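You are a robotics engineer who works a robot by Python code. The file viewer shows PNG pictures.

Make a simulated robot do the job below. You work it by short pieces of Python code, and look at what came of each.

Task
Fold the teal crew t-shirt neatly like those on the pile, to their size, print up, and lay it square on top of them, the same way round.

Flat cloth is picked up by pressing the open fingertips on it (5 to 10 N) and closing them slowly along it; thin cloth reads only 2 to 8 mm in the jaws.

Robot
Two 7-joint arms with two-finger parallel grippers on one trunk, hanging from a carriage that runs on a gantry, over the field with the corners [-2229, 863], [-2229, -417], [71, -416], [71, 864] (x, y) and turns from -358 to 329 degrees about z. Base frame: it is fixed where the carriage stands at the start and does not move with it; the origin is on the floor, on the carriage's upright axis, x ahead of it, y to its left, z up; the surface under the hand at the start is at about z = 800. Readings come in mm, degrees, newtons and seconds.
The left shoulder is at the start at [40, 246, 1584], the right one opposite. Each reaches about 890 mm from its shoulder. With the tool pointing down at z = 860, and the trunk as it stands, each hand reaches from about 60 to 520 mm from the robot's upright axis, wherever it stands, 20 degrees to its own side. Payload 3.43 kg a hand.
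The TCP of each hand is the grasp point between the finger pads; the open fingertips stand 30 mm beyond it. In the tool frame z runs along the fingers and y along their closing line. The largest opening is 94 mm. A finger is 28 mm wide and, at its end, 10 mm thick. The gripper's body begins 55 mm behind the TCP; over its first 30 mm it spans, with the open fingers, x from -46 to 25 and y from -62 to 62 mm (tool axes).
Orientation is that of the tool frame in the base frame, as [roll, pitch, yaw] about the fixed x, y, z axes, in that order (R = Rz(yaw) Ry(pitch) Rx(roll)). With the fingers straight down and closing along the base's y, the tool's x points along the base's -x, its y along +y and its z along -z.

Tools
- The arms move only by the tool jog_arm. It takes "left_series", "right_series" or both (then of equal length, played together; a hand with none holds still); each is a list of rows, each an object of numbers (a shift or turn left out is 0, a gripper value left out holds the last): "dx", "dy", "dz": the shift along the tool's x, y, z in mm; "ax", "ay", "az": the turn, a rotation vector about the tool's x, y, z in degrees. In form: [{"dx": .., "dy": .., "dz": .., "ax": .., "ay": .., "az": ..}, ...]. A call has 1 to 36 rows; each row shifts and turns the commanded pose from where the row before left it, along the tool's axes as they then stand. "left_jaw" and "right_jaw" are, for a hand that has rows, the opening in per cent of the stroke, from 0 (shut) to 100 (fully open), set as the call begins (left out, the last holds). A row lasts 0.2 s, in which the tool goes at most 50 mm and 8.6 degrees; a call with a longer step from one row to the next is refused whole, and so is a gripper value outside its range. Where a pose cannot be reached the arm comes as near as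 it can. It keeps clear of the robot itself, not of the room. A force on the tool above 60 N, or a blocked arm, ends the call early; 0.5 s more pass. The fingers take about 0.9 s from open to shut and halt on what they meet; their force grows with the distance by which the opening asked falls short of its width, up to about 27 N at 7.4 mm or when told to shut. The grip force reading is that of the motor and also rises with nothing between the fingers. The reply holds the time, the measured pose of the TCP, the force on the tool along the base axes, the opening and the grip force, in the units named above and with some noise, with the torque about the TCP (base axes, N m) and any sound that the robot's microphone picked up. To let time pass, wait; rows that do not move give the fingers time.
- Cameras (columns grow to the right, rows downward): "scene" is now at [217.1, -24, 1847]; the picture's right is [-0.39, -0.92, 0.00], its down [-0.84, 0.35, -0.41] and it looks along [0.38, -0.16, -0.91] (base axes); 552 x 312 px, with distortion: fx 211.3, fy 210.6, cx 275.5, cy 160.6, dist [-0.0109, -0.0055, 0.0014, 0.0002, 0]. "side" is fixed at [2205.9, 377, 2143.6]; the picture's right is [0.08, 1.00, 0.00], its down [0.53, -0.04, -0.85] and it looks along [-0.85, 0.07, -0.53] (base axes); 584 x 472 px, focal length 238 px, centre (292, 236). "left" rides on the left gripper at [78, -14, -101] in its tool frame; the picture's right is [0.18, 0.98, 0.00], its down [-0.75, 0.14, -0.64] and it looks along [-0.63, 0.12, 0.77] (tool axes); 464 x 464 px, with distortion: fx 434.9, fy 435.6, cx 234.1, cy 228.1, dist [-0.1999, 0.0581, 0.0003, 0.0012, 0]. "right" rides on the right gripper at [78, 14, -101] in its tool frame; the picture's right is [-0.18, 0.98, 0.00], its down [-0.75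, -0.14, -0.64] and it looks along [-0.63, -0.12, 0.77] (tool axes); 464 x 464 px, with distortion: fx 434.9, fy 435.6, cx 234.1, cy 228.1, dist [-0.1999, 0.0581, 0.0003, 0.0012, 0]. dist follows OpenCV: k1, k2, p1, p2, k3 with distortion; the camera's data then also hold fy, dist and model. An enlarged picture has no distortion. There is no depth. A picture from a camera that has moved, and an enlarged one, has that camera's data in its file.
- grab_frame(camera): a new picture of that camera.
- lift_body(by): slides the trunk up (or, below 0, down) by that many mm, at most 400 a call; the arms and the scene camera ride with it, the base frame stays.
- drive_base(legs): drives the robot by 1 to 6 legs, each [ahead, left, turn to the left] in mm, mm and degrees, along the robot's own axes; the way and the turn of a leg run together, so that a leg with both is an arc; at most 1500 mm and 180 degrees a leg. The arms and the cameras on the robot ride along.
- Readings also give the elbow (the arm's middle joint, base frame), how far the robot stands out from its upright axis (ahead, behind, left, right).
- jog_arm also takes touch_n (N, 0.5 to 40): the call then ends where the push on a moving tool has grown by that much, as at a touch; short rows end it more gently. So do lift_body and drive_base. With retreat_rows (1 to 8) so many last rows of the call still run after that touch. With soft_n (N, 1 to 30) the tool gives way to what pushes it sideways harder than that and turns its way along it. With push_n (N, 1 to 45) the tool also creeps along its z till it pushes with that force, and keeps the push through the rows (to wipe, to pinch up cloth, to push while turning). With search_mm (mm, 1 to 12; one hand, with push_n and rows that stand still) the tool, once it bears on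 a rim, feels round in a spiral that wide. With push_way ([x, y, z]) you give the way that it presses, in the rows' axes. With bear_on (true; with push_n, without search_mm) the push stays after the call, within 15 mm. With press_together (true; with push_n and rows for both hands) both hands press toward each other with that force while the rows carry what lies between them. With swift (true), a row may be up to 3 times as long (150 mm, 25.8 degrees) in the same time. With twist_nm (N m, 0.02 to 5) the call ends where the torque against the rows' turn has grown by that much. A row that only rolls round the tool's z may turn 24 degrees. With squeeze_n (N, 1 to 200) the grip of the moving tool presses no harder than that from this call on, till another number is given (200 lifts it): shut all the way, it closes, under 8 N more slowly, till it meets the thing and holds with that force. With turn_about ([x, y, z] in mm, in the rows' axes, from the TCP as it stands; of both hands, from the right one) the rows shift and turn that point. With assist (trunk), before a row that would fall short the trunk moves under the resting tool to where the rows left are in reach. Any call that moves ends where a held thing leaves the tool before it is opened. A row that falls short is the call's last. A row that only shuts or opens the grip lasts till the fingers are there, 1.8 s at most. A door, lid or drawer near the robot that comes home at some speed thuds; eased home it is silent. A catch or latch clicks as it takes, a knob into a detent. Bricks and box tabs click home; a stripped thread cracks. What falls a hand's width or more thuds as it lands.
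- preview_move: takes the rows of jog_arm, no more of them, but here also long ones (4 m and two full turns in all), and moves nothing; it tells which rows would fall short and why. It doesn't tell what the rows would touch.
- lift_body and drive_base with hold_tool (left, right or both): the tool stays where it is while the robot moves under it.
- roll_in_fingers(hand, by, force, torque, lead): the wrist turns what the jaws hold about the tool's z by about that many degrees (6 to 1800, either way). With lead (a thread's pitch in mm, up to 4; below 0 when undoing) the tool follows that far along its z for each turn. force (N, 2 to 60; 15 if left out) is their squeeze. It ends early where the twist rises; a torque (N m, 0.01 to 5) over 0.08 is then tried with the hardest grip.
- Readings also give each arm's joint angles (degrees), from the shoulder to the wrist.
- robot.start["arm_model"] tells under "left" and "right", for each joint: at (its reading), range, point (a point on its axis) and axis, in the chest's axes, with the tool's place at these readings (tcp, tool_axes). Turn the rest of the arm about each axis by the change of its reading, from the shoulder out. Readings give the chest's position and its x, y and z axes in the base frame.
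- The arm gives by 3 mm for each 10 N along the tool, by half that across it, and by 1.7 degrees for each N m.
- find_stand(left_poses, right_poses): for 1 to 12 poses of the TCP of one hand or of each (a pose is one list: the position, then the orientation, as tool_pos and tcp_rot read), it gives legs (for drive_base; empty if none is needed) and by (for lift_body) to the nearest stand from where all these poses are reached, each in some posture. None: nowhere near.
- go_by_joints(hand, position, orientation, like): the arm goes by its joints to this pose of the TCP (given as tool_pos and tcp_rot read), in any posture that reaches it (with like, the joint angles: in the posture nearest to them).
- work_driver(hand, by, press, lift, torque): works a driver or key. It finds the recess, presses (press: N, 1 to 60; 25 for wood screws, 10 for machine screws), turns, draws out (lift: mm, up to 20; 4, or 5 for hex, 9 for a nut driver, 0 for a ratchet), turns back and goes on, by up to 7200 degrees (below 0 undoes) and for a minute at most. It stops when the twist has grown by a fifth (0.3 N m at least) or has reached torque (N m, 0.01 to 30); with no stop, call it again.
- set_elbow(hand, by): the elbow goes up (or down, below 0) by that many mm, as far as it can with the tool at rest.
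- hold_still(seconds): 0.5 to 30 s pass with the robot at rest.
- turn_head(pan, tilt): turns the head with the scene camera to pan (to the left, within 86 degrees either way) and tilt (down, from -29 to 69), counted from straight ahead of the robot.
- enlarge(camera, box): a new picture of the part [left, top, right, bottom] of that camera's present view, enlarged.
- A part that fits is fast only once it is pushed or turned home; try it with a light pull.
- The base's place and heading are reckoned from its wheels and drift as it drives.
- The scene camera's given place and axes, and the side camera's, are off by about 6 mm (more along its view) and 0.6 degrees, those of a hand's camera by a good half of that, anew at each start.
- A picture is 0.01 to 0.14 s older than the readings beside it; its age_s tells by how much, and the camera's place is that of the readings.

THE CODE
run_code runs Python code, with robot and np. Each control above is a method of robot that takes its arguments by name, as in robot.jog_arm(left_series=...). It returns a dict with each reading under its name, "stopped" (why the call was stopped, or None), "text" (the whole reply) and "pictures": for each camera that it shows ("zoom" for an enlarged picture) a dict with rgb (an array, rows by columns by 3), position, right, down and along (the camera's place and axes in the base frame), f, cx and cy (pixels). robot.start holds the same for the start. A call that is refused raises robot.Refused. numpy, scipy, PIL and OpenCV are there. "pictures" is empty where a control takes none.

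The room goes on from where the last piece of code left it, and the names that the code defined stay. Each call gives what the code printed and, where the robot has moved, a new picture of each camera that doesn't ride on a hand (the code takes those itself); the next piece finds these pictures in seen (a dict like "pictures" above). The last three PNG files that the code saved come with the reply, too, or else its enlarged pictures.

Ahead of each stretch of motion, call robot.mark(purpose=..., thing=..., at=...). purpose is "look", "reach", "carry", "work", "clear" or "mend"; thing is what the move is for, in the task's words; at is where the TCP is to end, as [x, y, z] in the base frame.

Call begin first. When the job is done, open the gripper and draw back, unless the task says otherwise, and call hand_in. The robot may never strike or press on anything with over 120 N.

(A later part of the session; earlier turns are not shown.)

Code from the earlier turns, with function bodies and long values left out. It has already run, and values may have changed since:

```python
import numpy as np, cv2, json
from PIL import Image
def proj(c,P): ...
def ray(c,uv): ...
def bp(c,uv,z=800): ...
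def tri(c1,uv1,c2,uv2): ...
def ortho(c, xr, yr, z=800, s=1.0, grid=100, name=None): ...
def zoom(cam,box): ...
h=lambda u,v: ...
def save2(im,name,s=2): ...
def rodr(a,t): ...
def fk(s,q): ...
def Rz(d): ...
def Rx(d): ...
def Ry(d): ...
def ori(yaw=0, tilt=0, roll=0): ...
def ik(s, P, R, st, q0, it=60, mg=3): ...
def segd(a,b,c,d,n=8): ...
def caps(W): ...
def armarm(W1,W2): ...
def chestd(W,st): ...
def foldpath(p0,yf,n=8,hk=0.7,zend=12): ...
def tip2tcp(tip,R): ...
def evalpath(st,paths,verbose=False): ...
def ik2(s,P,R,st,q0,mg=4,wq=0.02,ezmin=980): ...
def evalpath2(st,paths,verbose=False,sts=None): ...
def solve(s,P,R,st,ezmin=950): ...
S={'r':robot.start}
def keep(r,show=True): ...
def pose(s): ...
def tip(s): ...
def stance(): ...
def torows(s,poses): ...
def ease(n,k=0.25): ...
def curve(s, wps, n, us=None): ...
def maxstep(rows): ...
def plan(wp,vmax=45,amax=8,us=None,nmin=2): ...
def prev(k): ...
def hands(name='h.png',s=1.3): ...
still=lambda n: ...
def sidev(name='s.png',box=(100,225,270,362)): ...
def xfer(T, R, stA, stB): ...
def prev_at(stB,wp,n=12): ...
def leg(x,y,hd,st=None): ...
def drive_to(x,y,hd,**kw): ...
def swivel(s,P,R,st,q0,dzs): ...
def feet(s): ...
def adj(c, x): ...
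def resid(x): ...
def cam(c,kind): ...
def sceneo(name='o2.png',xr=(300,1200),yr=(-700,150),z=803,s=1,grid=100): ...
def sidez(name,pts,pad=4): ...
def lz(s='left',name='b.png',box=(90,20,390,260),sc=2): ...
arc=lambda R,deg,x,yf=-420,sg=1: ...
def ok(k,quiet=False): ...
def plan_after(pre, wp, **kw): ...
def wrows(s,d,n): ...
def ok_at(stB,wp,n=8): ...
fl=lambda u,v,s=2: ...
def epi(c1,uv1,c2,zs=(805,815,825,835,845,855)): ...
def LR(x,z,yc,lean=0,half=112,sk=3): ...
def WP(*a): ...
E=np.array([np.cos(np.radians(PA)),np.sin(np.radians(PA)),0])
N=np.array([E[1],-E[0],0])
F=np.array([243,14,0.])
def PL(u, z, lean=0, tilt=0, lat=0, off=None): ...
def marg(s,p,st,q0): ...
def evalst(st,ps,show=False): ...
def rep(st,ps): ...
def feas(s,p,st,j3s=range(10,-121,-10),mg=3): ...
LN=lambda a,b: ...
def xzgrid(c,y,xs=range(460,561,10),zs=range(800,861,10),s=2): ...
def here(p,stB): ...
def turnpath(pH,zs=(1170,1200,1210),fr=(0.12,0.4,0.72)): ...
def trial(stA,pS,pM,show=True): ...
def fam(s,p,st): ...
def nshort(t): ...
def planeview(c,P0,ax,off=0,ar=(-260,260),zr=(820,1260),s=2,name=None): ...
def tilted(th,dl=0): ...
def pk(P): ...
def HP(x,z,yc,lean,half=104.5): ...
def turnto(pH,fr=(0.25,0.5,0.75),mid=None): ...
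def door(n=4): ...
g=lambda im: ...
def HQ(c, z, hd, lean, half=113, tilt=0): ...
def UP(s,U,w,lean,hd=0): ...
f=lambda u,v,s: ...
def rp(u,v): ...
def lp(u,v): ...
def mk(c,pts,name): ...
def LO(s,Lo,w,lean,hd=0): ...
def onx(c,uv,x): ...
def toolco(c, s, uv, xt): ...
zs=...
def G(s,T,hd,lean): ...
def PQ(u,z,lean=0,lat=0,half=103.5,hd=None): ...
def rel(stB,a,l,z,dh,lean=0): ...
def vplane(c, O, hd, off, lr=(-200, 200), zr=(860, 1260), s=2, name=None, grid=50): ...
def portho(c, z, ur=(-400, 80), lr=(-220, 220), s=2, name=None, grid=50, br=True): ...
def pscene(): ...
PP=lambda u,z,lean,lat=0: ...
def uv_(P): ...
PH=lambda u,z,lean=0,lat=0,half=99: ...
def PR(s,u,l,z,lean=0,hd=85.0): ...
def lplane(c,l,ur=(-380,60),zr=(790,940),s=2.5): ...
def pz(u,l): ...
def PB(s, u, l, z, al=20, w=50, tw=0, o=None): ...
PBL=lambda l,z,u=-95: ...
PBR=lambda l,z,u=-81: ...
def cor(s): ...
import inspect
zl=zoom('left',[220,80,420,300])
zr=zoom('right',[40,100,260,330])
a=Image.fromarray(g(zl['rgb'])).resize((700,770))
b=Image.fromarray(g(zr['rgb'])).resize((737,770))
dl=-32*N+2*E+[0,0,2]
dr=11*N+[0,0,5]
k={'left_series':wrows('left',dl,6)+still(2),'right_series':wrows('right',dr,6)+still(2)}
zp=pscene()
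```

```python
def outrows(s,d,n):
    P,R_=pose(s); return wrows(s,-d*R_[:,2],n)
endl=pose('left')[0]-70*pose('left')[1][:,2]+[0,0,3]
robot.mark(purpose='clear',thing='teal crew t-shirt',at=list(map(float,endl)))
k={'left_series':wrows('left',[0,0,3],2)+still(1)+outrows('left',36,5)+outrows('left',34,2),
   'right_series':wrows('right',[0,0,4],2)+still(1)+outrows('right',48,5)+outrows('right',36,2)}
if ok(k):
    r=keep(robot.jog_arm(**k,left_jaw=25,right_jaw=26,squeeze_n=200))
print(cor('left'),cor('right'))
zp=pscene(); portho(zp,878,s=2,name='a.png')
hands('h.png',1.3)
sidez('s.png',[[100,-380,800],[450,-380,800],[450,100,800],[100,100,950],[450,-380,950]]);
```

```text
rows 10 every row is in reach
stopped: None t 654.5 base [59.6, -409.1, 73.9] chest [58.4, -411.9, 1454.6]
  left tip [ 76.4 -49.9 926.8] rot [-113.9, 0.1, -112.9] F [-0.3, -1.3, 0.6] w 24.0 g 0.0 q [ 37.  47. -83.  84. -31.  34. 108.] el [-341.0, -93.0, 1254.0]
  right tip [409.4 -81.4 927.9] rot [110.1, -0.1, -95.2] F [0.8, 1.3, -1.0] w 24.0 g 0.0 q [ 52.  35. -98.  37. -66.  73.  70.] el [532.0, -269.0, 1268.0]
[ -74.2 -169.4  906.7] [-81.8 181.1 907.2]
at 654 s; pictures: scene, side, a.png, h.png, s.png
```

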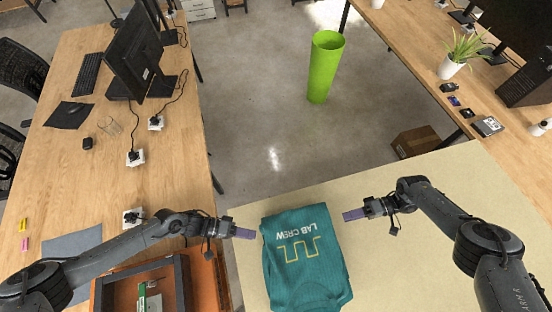

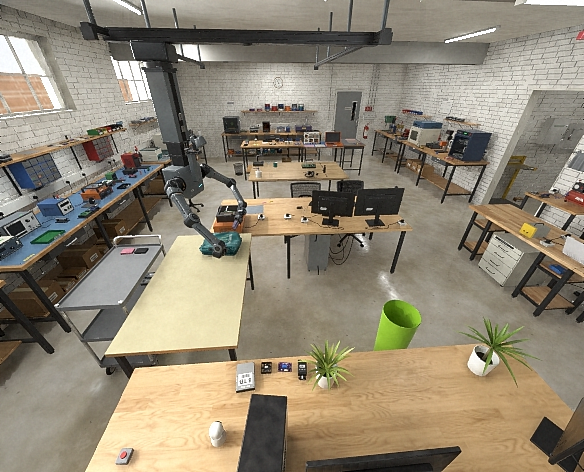

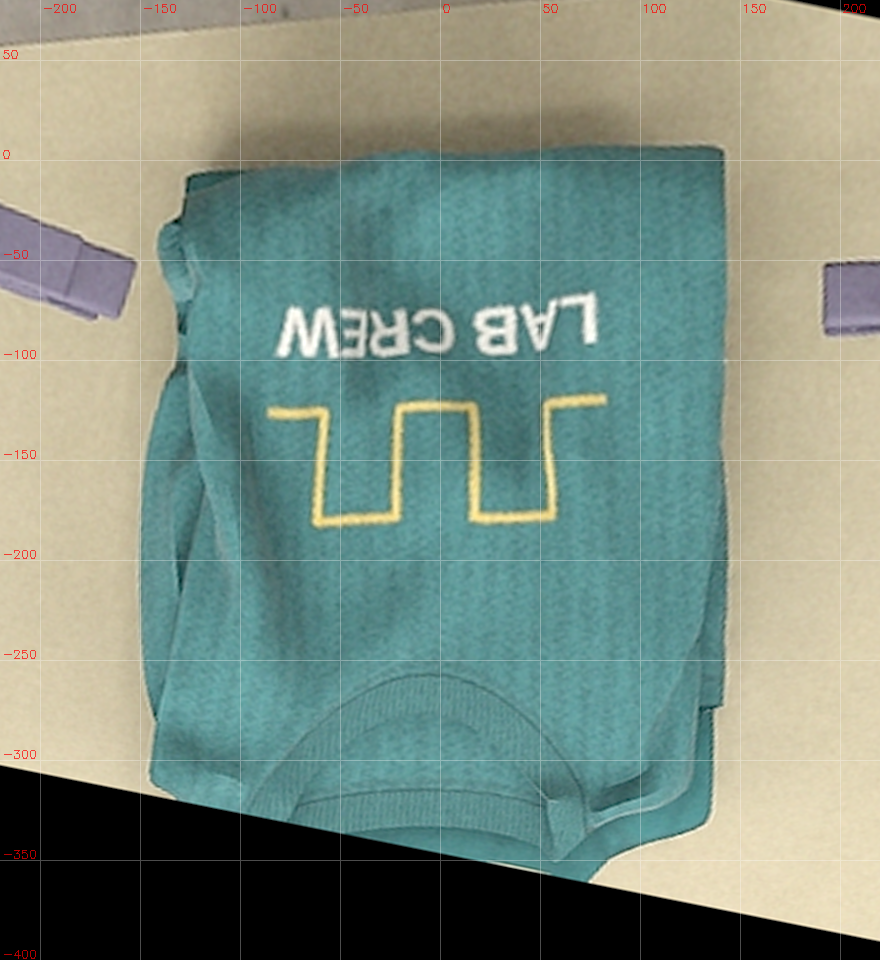

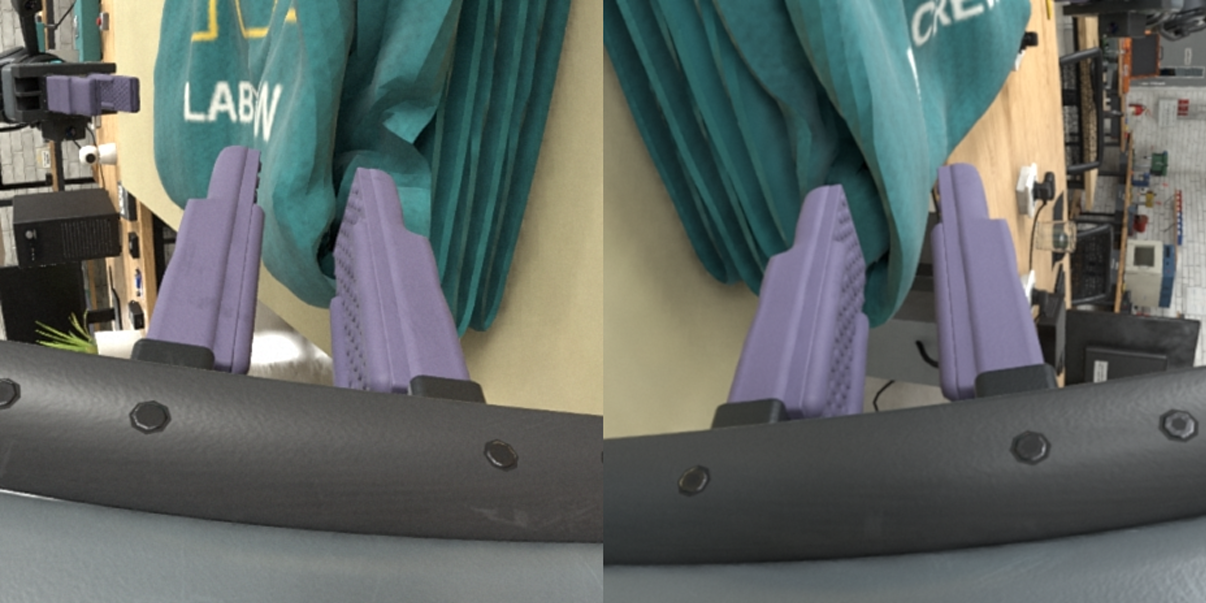

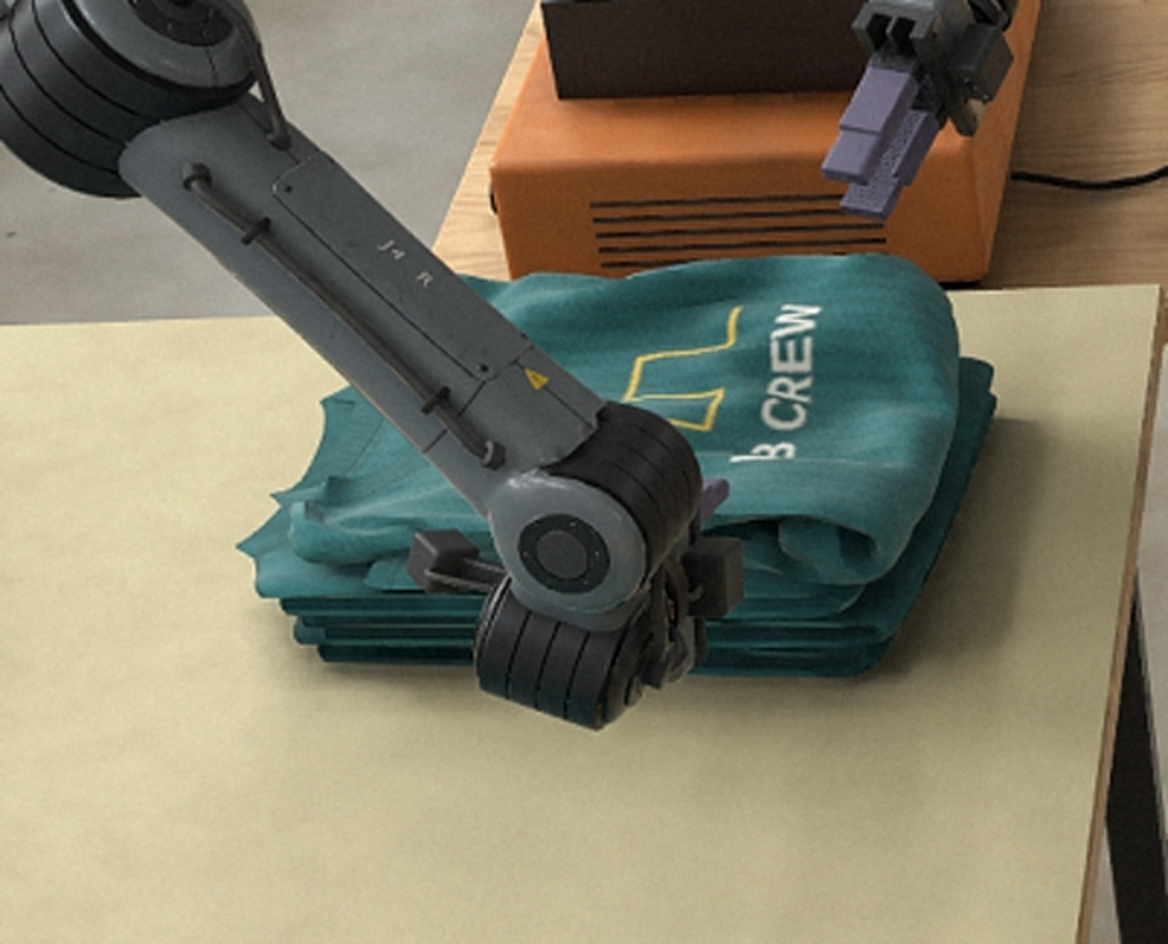

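```python
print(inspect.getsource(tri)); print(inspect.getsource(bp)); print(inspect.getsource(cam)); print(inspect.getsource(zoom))
zl=cam(zoom('left',[90,0,430,300]),'left'); zr=cam(zoom('right',[0,0,340,300]),'right')
print(zl['rgb'].shape,zr['rgb'].shape,zl['position'],zr['position'])
a=lplane(zl,-132,ur=(-200,40),zr=(800,940),s=4); b=lplane(zr,140,ur=(-200,40),zr=(800,940),s=4)
Image.fromarray(np.vstack([a,b])).save('p.png')
Image.fromarray(np.hstack([g(zl['rgb']),g(zr['rgb'])])).save('z.png')
zs=sidez('s.png',[[100,-380,800],[450,-380,800],[450,100,800],[100,100,950],[450,-380,950]])
a=lplane(zs,-132,s=2.5); b=lplane(zs,140,s=2.5)
Image.fromarray(np.vstack([a,b])).save('s.png')
```

```text
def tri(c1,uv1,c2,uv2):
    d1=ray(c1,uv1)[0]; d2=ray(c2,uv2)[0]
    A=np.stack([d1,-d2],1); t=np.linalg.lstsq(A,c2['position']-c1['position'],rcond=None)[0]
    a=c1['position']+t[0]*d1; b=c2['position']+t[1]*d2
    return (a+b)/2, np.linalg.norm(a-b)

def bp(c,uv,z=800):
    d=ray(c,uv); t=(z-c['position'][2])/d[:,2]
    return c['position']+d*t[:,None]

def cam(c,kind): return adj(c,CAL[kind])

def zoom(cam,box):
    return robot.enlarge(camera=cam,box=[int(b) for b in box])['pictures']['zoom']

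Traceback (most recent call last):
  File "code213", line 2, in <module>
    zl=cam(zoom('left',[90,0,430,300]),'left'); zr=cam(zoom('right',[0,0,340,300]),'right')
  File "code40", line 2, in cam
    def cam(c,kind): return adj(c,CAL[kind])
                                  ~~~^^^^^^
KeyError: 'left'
at 654 s; pictures: 1199_zoom.png
```

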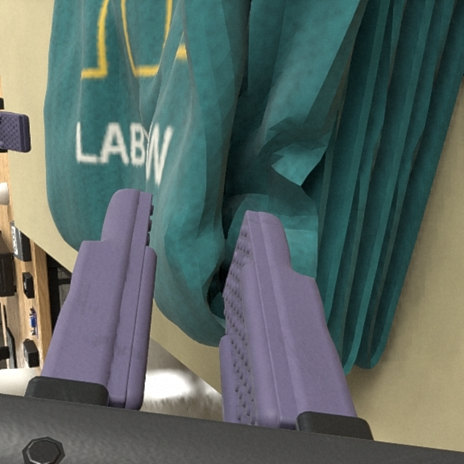

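```python
def hc(c):
    c=dict(c)
    for k_ in ('position','right','down','along'): c[k_]=np.array(c[k_],float)
    return c
zl=hc(zoom('left',[90,0,430,300])); zr=hc(zoom('right',[0,0,340,300]))
print(zl['rgb'].shape,zr['rgb'].shape,zl['position'],zr['position'])
a=lplane(zl,-132,ur=(-200,40),zr=(800,940),s=4); b=lplane(zr,140,ur=(-200,40),zr=(800,940),s=4)
Image.fromarray(np.vstack([a,b])).save('p.png')
zs=sidez('s.png',[[100,-380,800],[450,-380,800],[450,100,800],[100,100,950],[450,-380,950]])
a=lplane(zs,-132,s=2.5); b=lplane(zs,140,s=2.5)
Image.fromarray(np.vstack([a,b])).save('s2.png')
# height of the print from scene + side
zp=pscene()
sp={'yl_end':((-86,-126),(738,310)),'yl_c1':((-58,-127),(733,343)),'yl_c2':((-62,-180),(641,356)),'ym_c':((-21,-123),(722,392)),'ym_d':((16,-123),(711,428)),'W_top':((-81,-98),(783,308)),'W_bot':((-74,-75),(818,309))}
for n_,((l_,u_),q) in sp.items():
    uv=proj(zp,[F+u_*E+l_*N+[0,0,878]])[0]
    P,e=tri(zp,[uv],zs,[np.array(q)/2]); print(n_,uv_(P),round(e,1))
```

```text
(464, 464, 3) (464, 464, 3) [-57.5 -78.  994.1] [ 520.8 -169.1  985.3]
yl_end [-130.6  -85.3  895.8] 5.9
yl_c1 [-129.5  -58.2  890. ] 2.6
yl_c2 [-182.6  -61.1  879.1] 5.3
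ym_c [-126.2  -20.4  881.8] 5.7
ym_d [-124.9   16.1  881.3] 3.1
W_top [-103.5  -80.6  900.3] 5.3
W_bot [-81.6 -73.9 904. ] 5.2
at 654 s; pictures: p.png, s.png, s2.png
```

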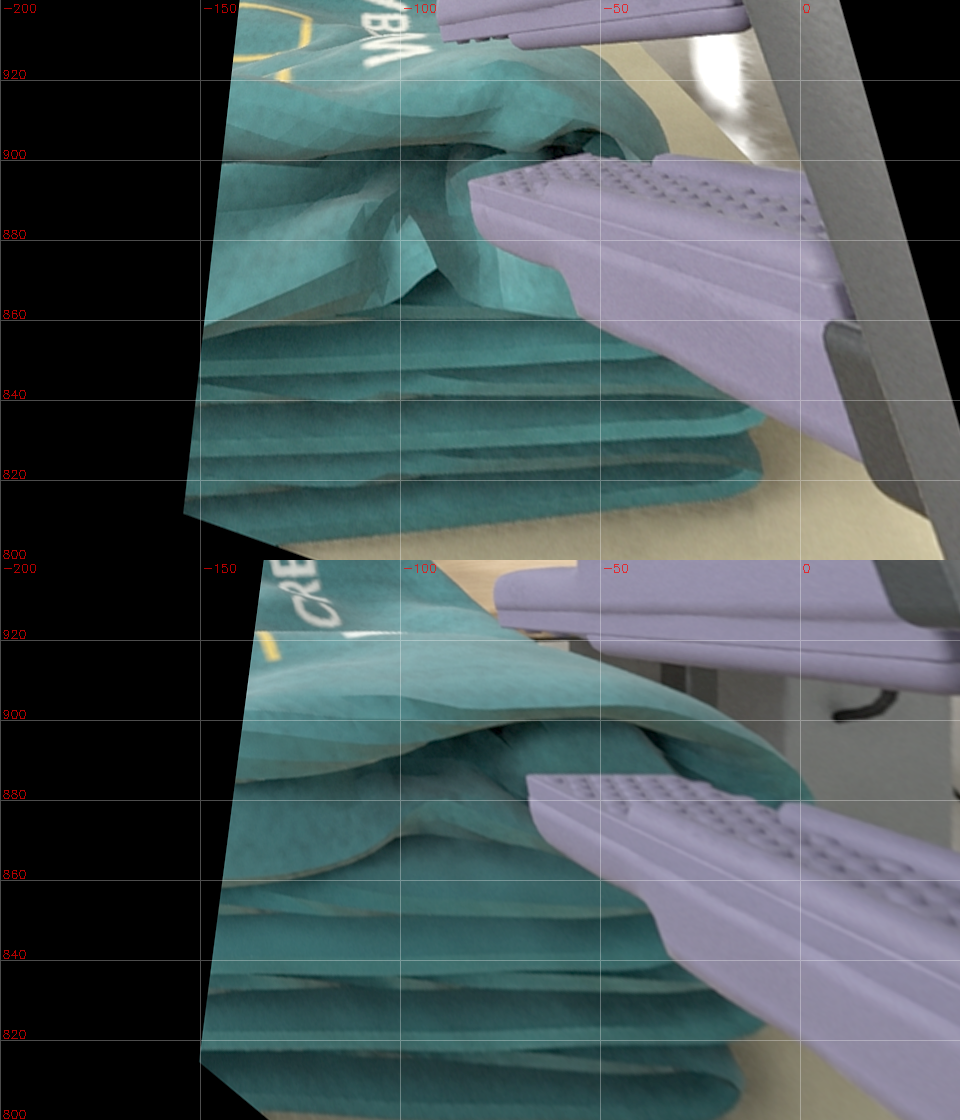

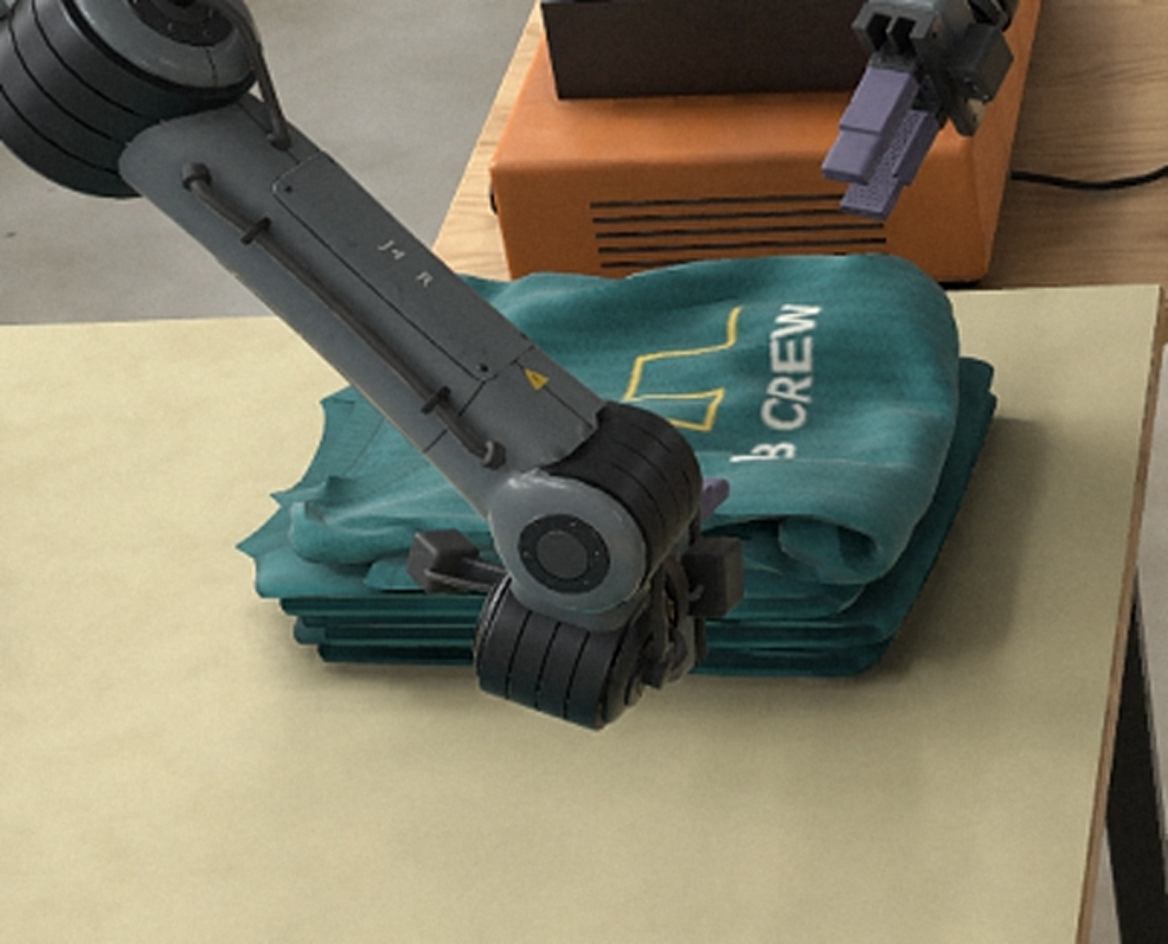

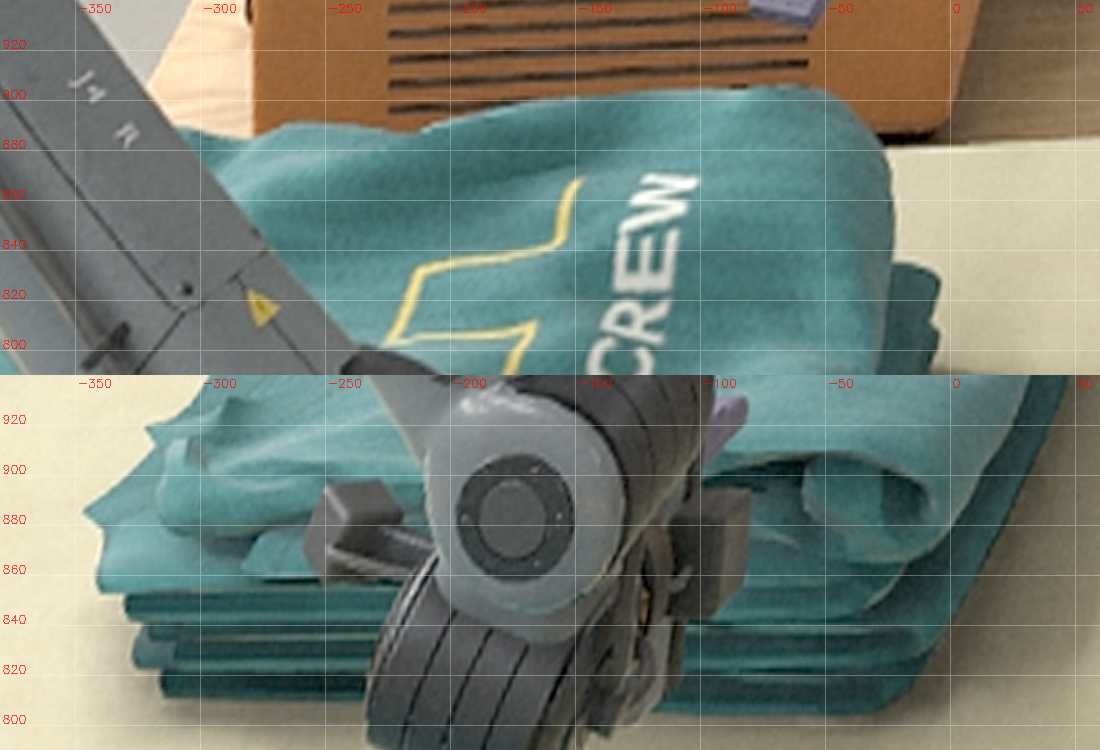

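```python
def PP(s,u,l,z,al,tw): return PB(s,u,l,z,al=al,w=4,tw=tw)
for al in (10,14,18):
    wp={'left':[PP('left',-58,-120,930,(al+24)/2,-14),PP('left',-55,-82,915,al,-10),PP('left',-55,-80,872,al,-10)],
        'right':[PP('right',-60,135,930,(al+20)/2,0),PP('right',-42,88,915,al,0),PP('right',-42,86,872,al,0)]}
    k=plan(wp,vmax=25); print(al,end=' '); ok(k)
```

```text
10 rows 9 every row is in reach
14 rows 8 every row is in reach
18 rows 9 every row is in reach
at 654 s; pictures: scene, side
```

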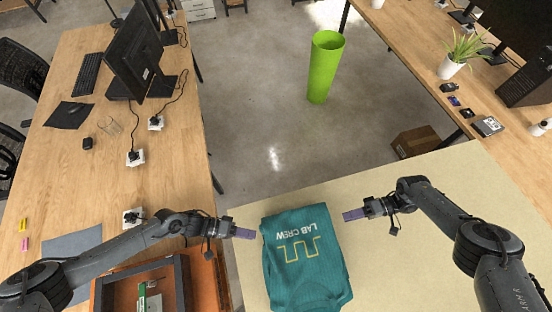

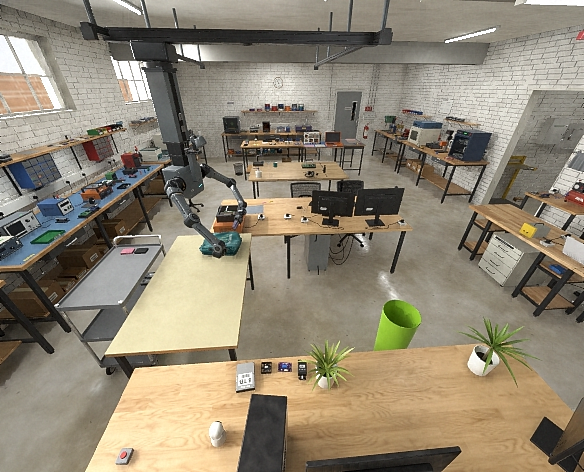

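```python
al=14
wp={'left':[PP('left',-64,-142,932,21,-16),PP('left',-56,-92,930,15,-11),PP('left',-55,-80,912,al,-10),PP('left',-55,-80,884,al,-10)],
    'right':[PP('right',-66,150,932,18,0),PP('right',-44,98,930,15,0),PP('right',-42,86,912,al,0),PP('right',-42,86,884,al,0)]}
k=plan(wp,vmax=20,us=[0,0.3,0.62,0.8,1.0])
robot.mark(purpose='work',thing='teal crew t-shirt: pat the fold corners flat',at=list(map(float,wp['left'][-1][0]-30*wp['left'][-1][1][:,2])))
if ok(k):
    r=keep(robot.jog_arm(**k,left_jaw=4,right_jaw=4))
    r=keep(robot.jog_arm(left_series=wrows('left',[0,0,-16],8),right_series=wrows('right',[0,0,-16],8),touch_n=6))
print(cor('left'),cor('right'))
zp=pscene(); portho(zp,878,s=2,name='a.png')
hands('h.png',1.3)
sidez('s.png',[[100,-380,800],[450,-380,800],[450,100,800],[100,100,950],[450,-380,950]]);
```

```text
rows 13 every row is in reach
stopped: None t 657.6 base [59.6, -409.1, 73.9] chest [58.4, -411.8, 1454.7]
  left tip [161.7 -36.1 896.1] rot [-104.0, 0.1, -105.5] F [-1.7, -1.5, 0.2] w 3.7 g 0.2 q [ 31.  32. -78.  67. -23.  41. 108.] el [-268.0, -108.0, 1196.0]
  right tip [322.6 -33.8 895.9] rot [104.1, 0.0, -95.0] F [2.0, 0.9, 0.1] w 3.9 g 0.1 q [  48.   19. -103.   22.  -46.   83.   86.] el [452.0, -233.0, 1229.0]
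stopped: stopped in row 8 (right hand): the force on the tool changed by as much as was asked; the commanded pose now lies on the row's line, as far along as the tool got t 660.2 base [59.6, -409.1, 73.9] chest [58.5, -411.6, 1454.6]
  left tip [162.7 -35.8 882.6] rot [-103.9, 0.1, -105.4] F [-0.6, -0.6, 2.9] w 3.2 g 0.1 q [ 31.  30. -79.  63. -23.  43. 107.] el [-256.0, -109.0, 1191.0]
  right tip [322.6 -33.  882.5] rot [103.8, -0.1, -95.0] F [0.9, 0.9, 3.8] w 3.1 g 0.1 q [  46.   16. -106.   16.  -36.   87.   95.] el [435.0, -234.0, 1217.0]
[-55.6 -78.8 871.3] [-40.5  85.8 871.3]
at 660 s; pictures: scene, side, a.png, h.png, s.png
```

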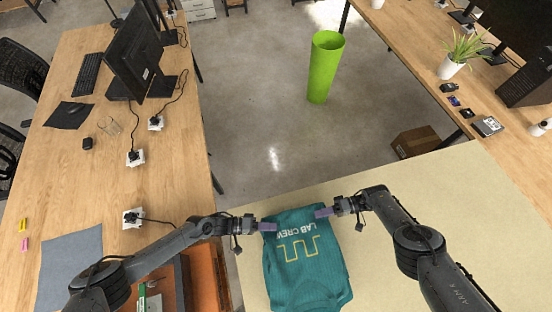

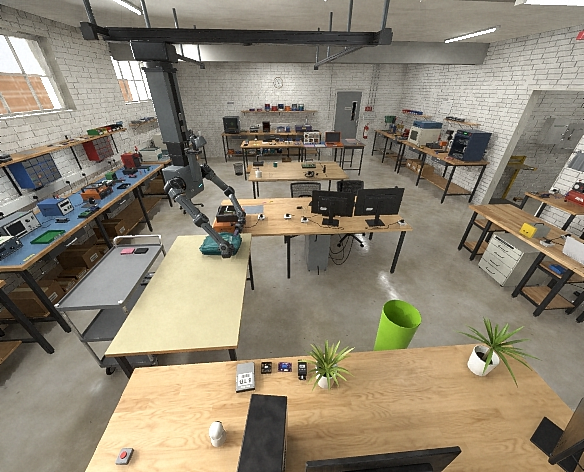

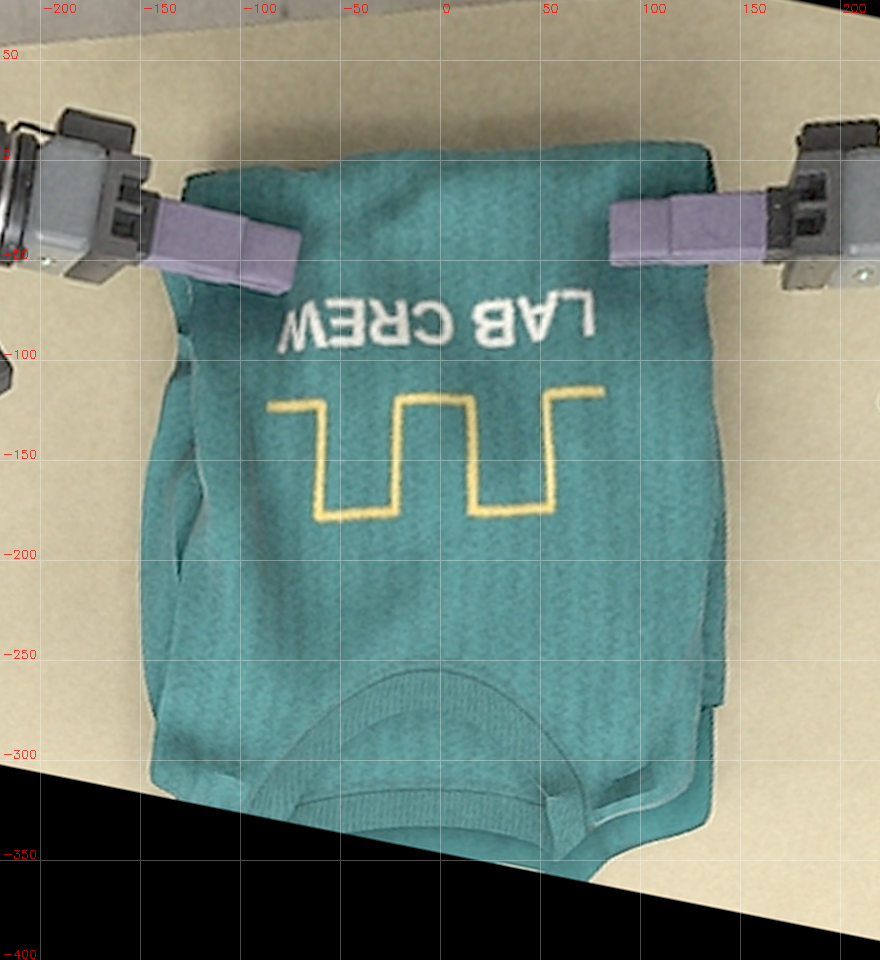

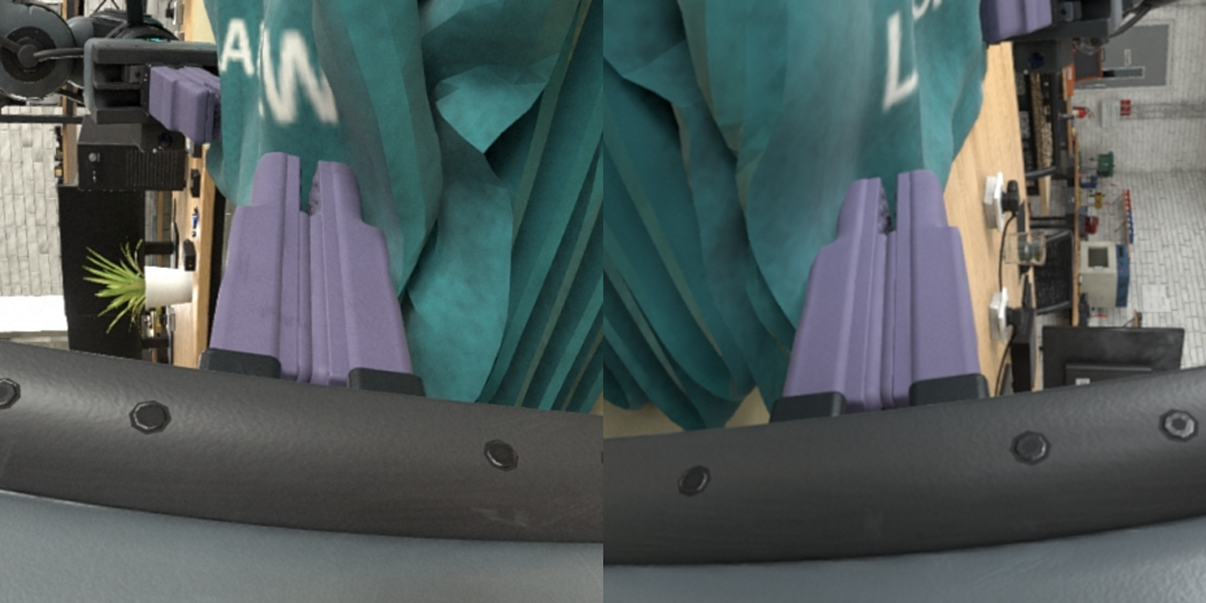

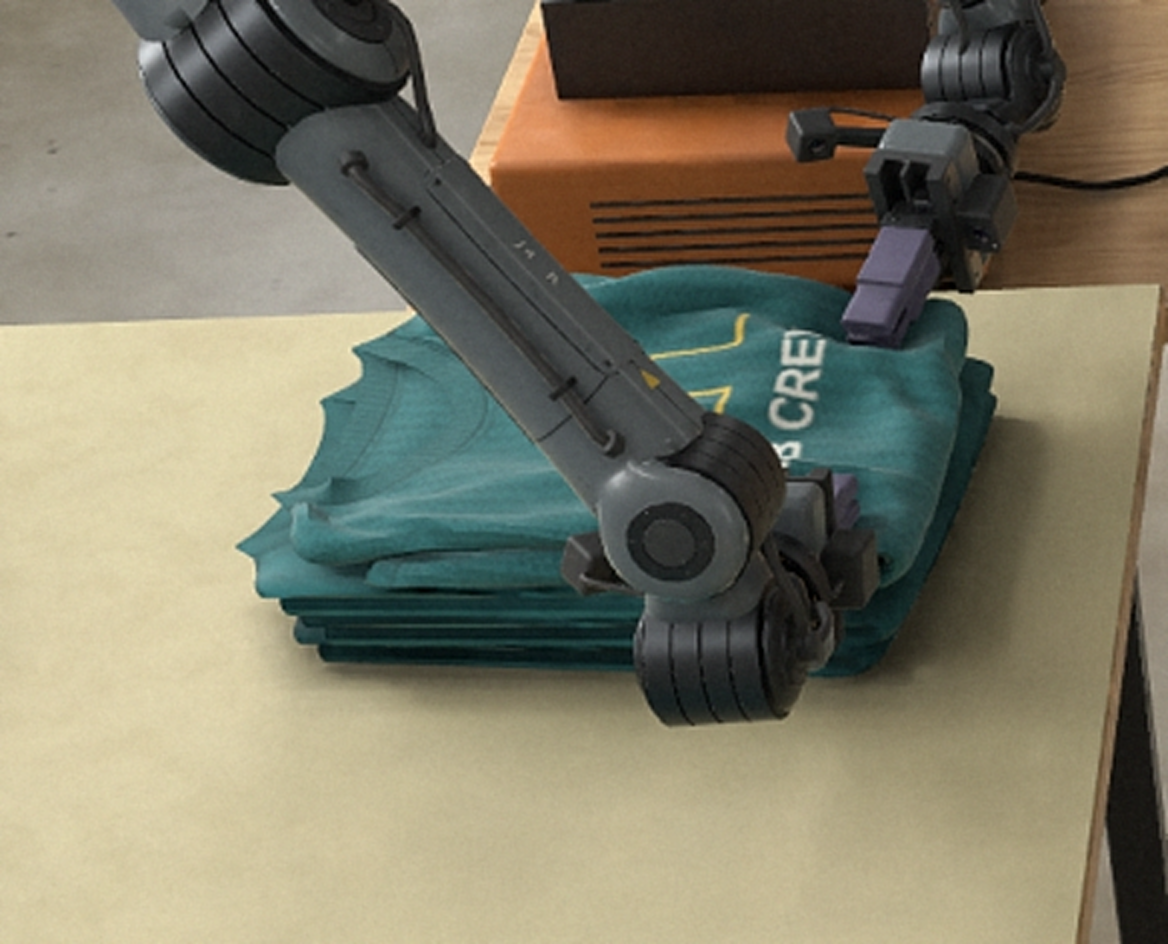

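```python
pre={s:wrows(s,[0,0,-2.5],2)+still(3)+wrows(s,[0,0,30],3) for s in ('left','right')}
wp={'left':[PP('left',-62,-80,920,al,-11),PP('left',-135,-76,925,al,-16)],
    'right':[PP('right',-50,86,920,al,0),PP('right',-105,82,925,al,0)]}
k=plan_after(pre,wp,vmax=22)
robot.mark(purpose='work',thing='teal crew t-shirt: pat the raised sides flat',at=list(map(float,wp['left'][-1][0]-30*wp['left'][-1][1][:,2])))
if ok(k):
    r=keep(robot.jog_arm(**k))
print(cor('left'),cor('right'))
zp=pscene(); portho(zp,878,s=2,name='a.png')
hands('h.png',1.3)
zs=sidez('s.png',[[100,-380,800],[450,-380,800],[450,100,800],[100,100,950],[450,-380,950]]);
```

```text
rows 15 every row is in reach
stopped: None t 663.9 base [59.6, -409.0, 73.9] chest [58.3, -411.8, 1454.6]
  left tip [ 158.5 -115.9  936.5] rot [-104.1, 0.1, -110.7] F [-1.2, -1.6, 0.3] w 3.7 g 0.0 q [ 27.  39. -77.  86. -25.  31. 108.] el [-313.0, -126.0, 1205.0]
  right tip [312.8 -98.1 935. ] rot [104.3, 0.4, -95.1] F [2.0, 1.7, -2.1] w 4.1 g 0.0 q [ 35.  39. -67.  56. -68.  52.  74.] el [537.0, -330.0, 1231.0]
[-135.4  -76.6  925. ] [-106.    81.6  923.3]
at 664 s; pictures: scene, side, a.png, h.png, s.png
```

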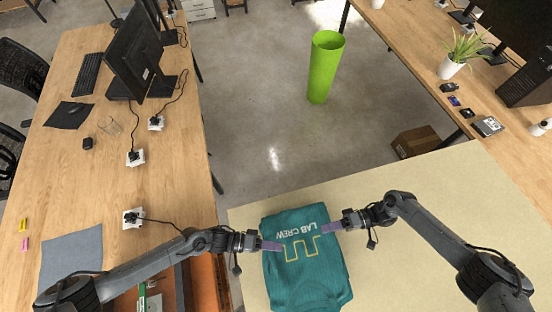

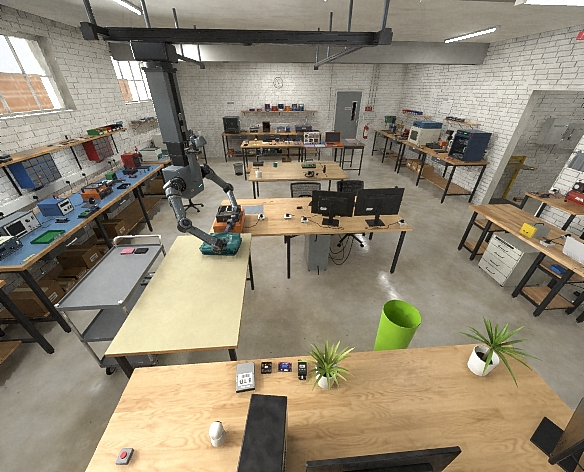

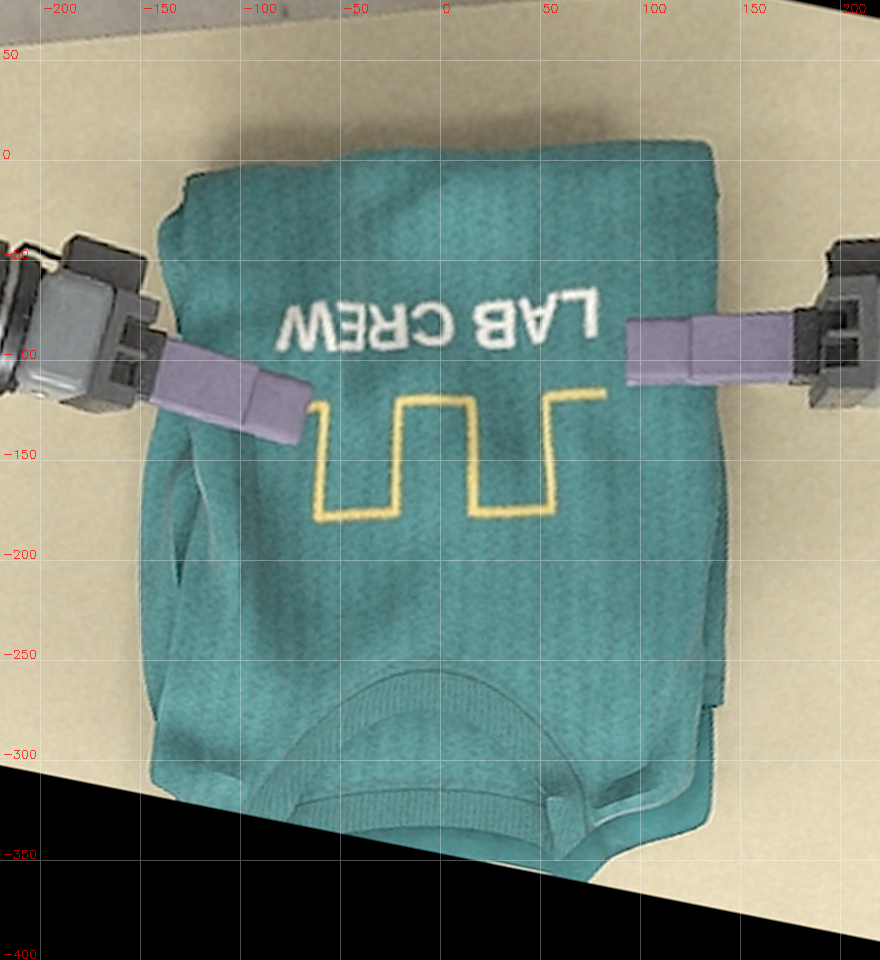

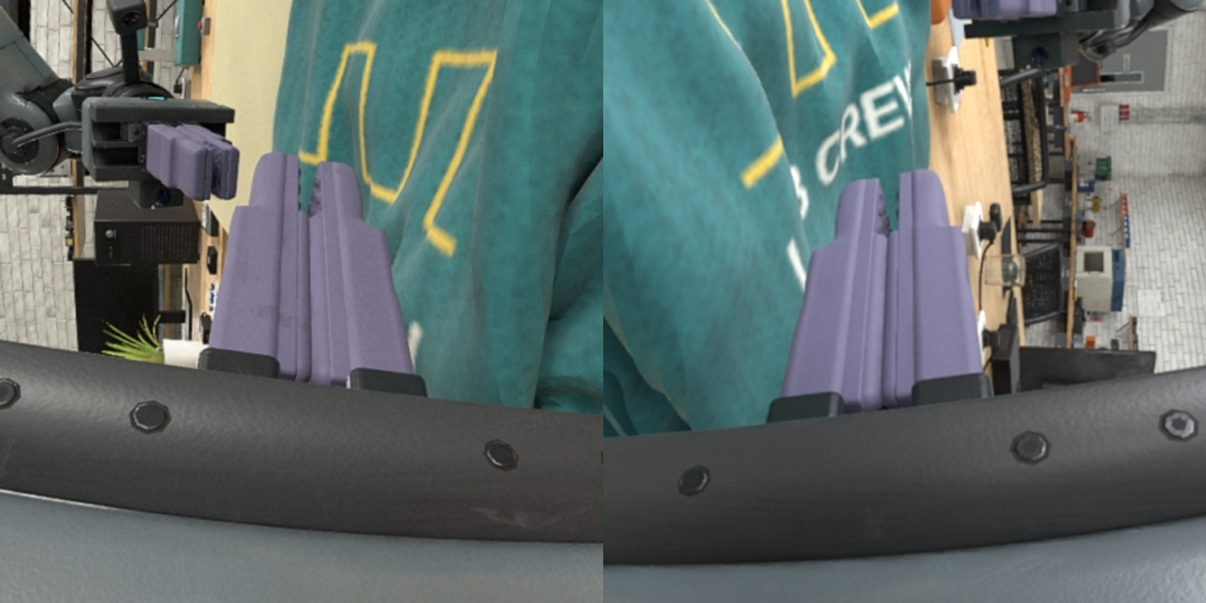

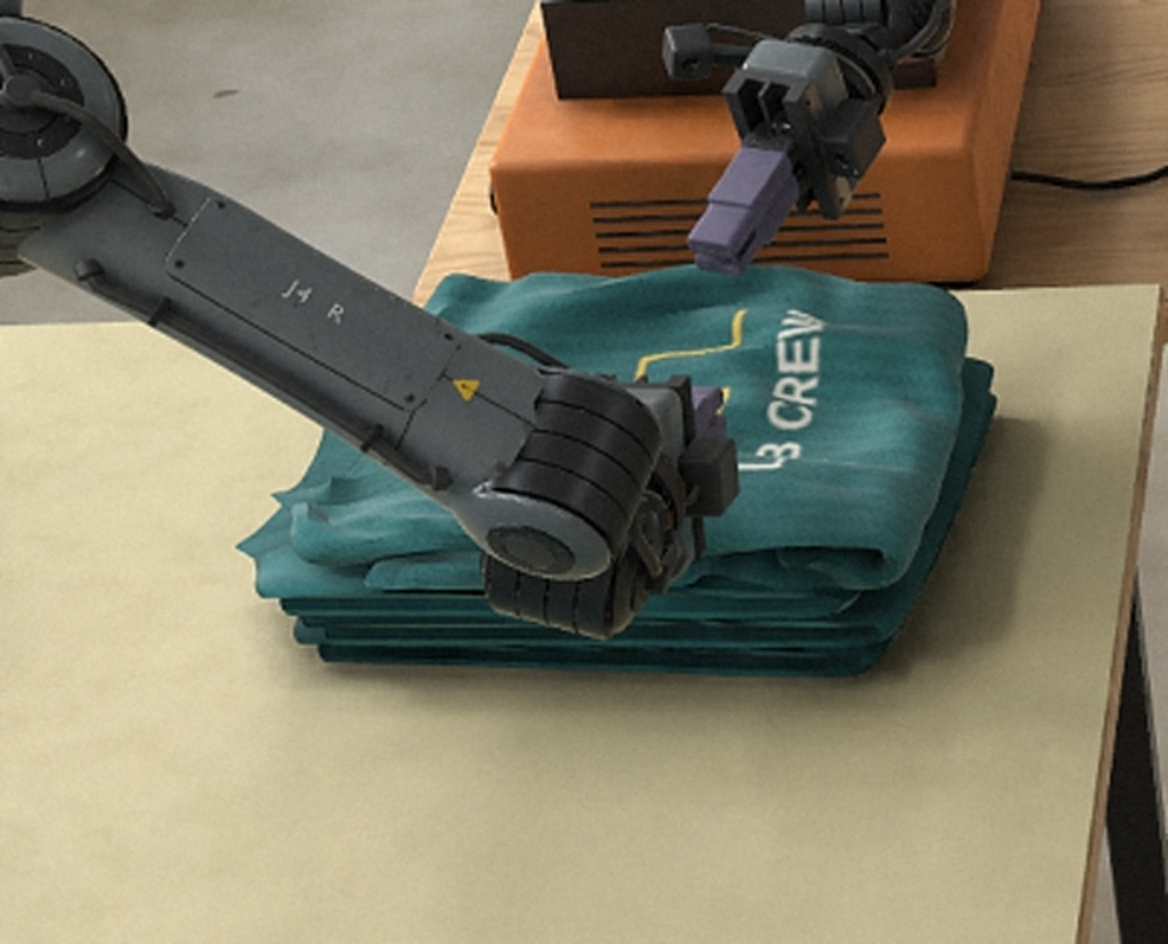

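```python
wp={'left':[PP('left',-122,-74,905,al,-16),PP('left',-120,-74,880,al,-16)],
    'right':[PP('right',-108,76,905,al,0),PP('right',-108,76,880,al,0)]}
k=plan(wp,vmax=18)
robot.mark(purpose='work',thing='teal crew t-shirt: pat the raised sides flat',at=list(map(float,wp['left'][-1][0]-30*wp['left'][-1][1][:,2]-[0,0,10])))
if ok(k):
    r=keep(robot.jog_arm(**k),False)
    r=keep(robot.jog_arm(left_series=wrows('left',[0,0,-13],6)+still(2),right_series=wrows('right',[0,0,-13],6)+still(2),touch_n=11))
print(cor('left'),cor('right'))
zp=pscene(); portho(zp,878,s=2,name='a.png')
hands('h.png',1.3)
zs=sidez('s.png',[[100,-380,800],[450,-380,800],[450,100,800],[100,100,950],[450,-380,950]]);
```

```text
rows 3 every row is in reach
stopped: None t 667.0 base [59.6, -409.1, 73.9] chest [58.5, -411.8, 1454.7]
  left tip [ 163.3 -100.4  880.5] rot [-103.6, -0.3, -111.3] F [-1.6, -1.5, 4.5] w 2.7 g 0.0 q [ 28.  30. -80.  68. -27.  40. 103.] el [-266.0, -121.0, 1186.0]
  right tip [307.6 -99.  880.3] rot [103.7, -0.2, -95.0] F [2.0, 0.3, 6.2] w 3.1 g 0.0 q [ 41.  28. -88.  35. -62.  68.  70.] el [486.9, -278.0, 1218.0]
[-119.7  -72.9  869.5] [-107.5   76.2  869.1]
at 670 s; pictures: scene, side, a.png, h.png, s.png
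```

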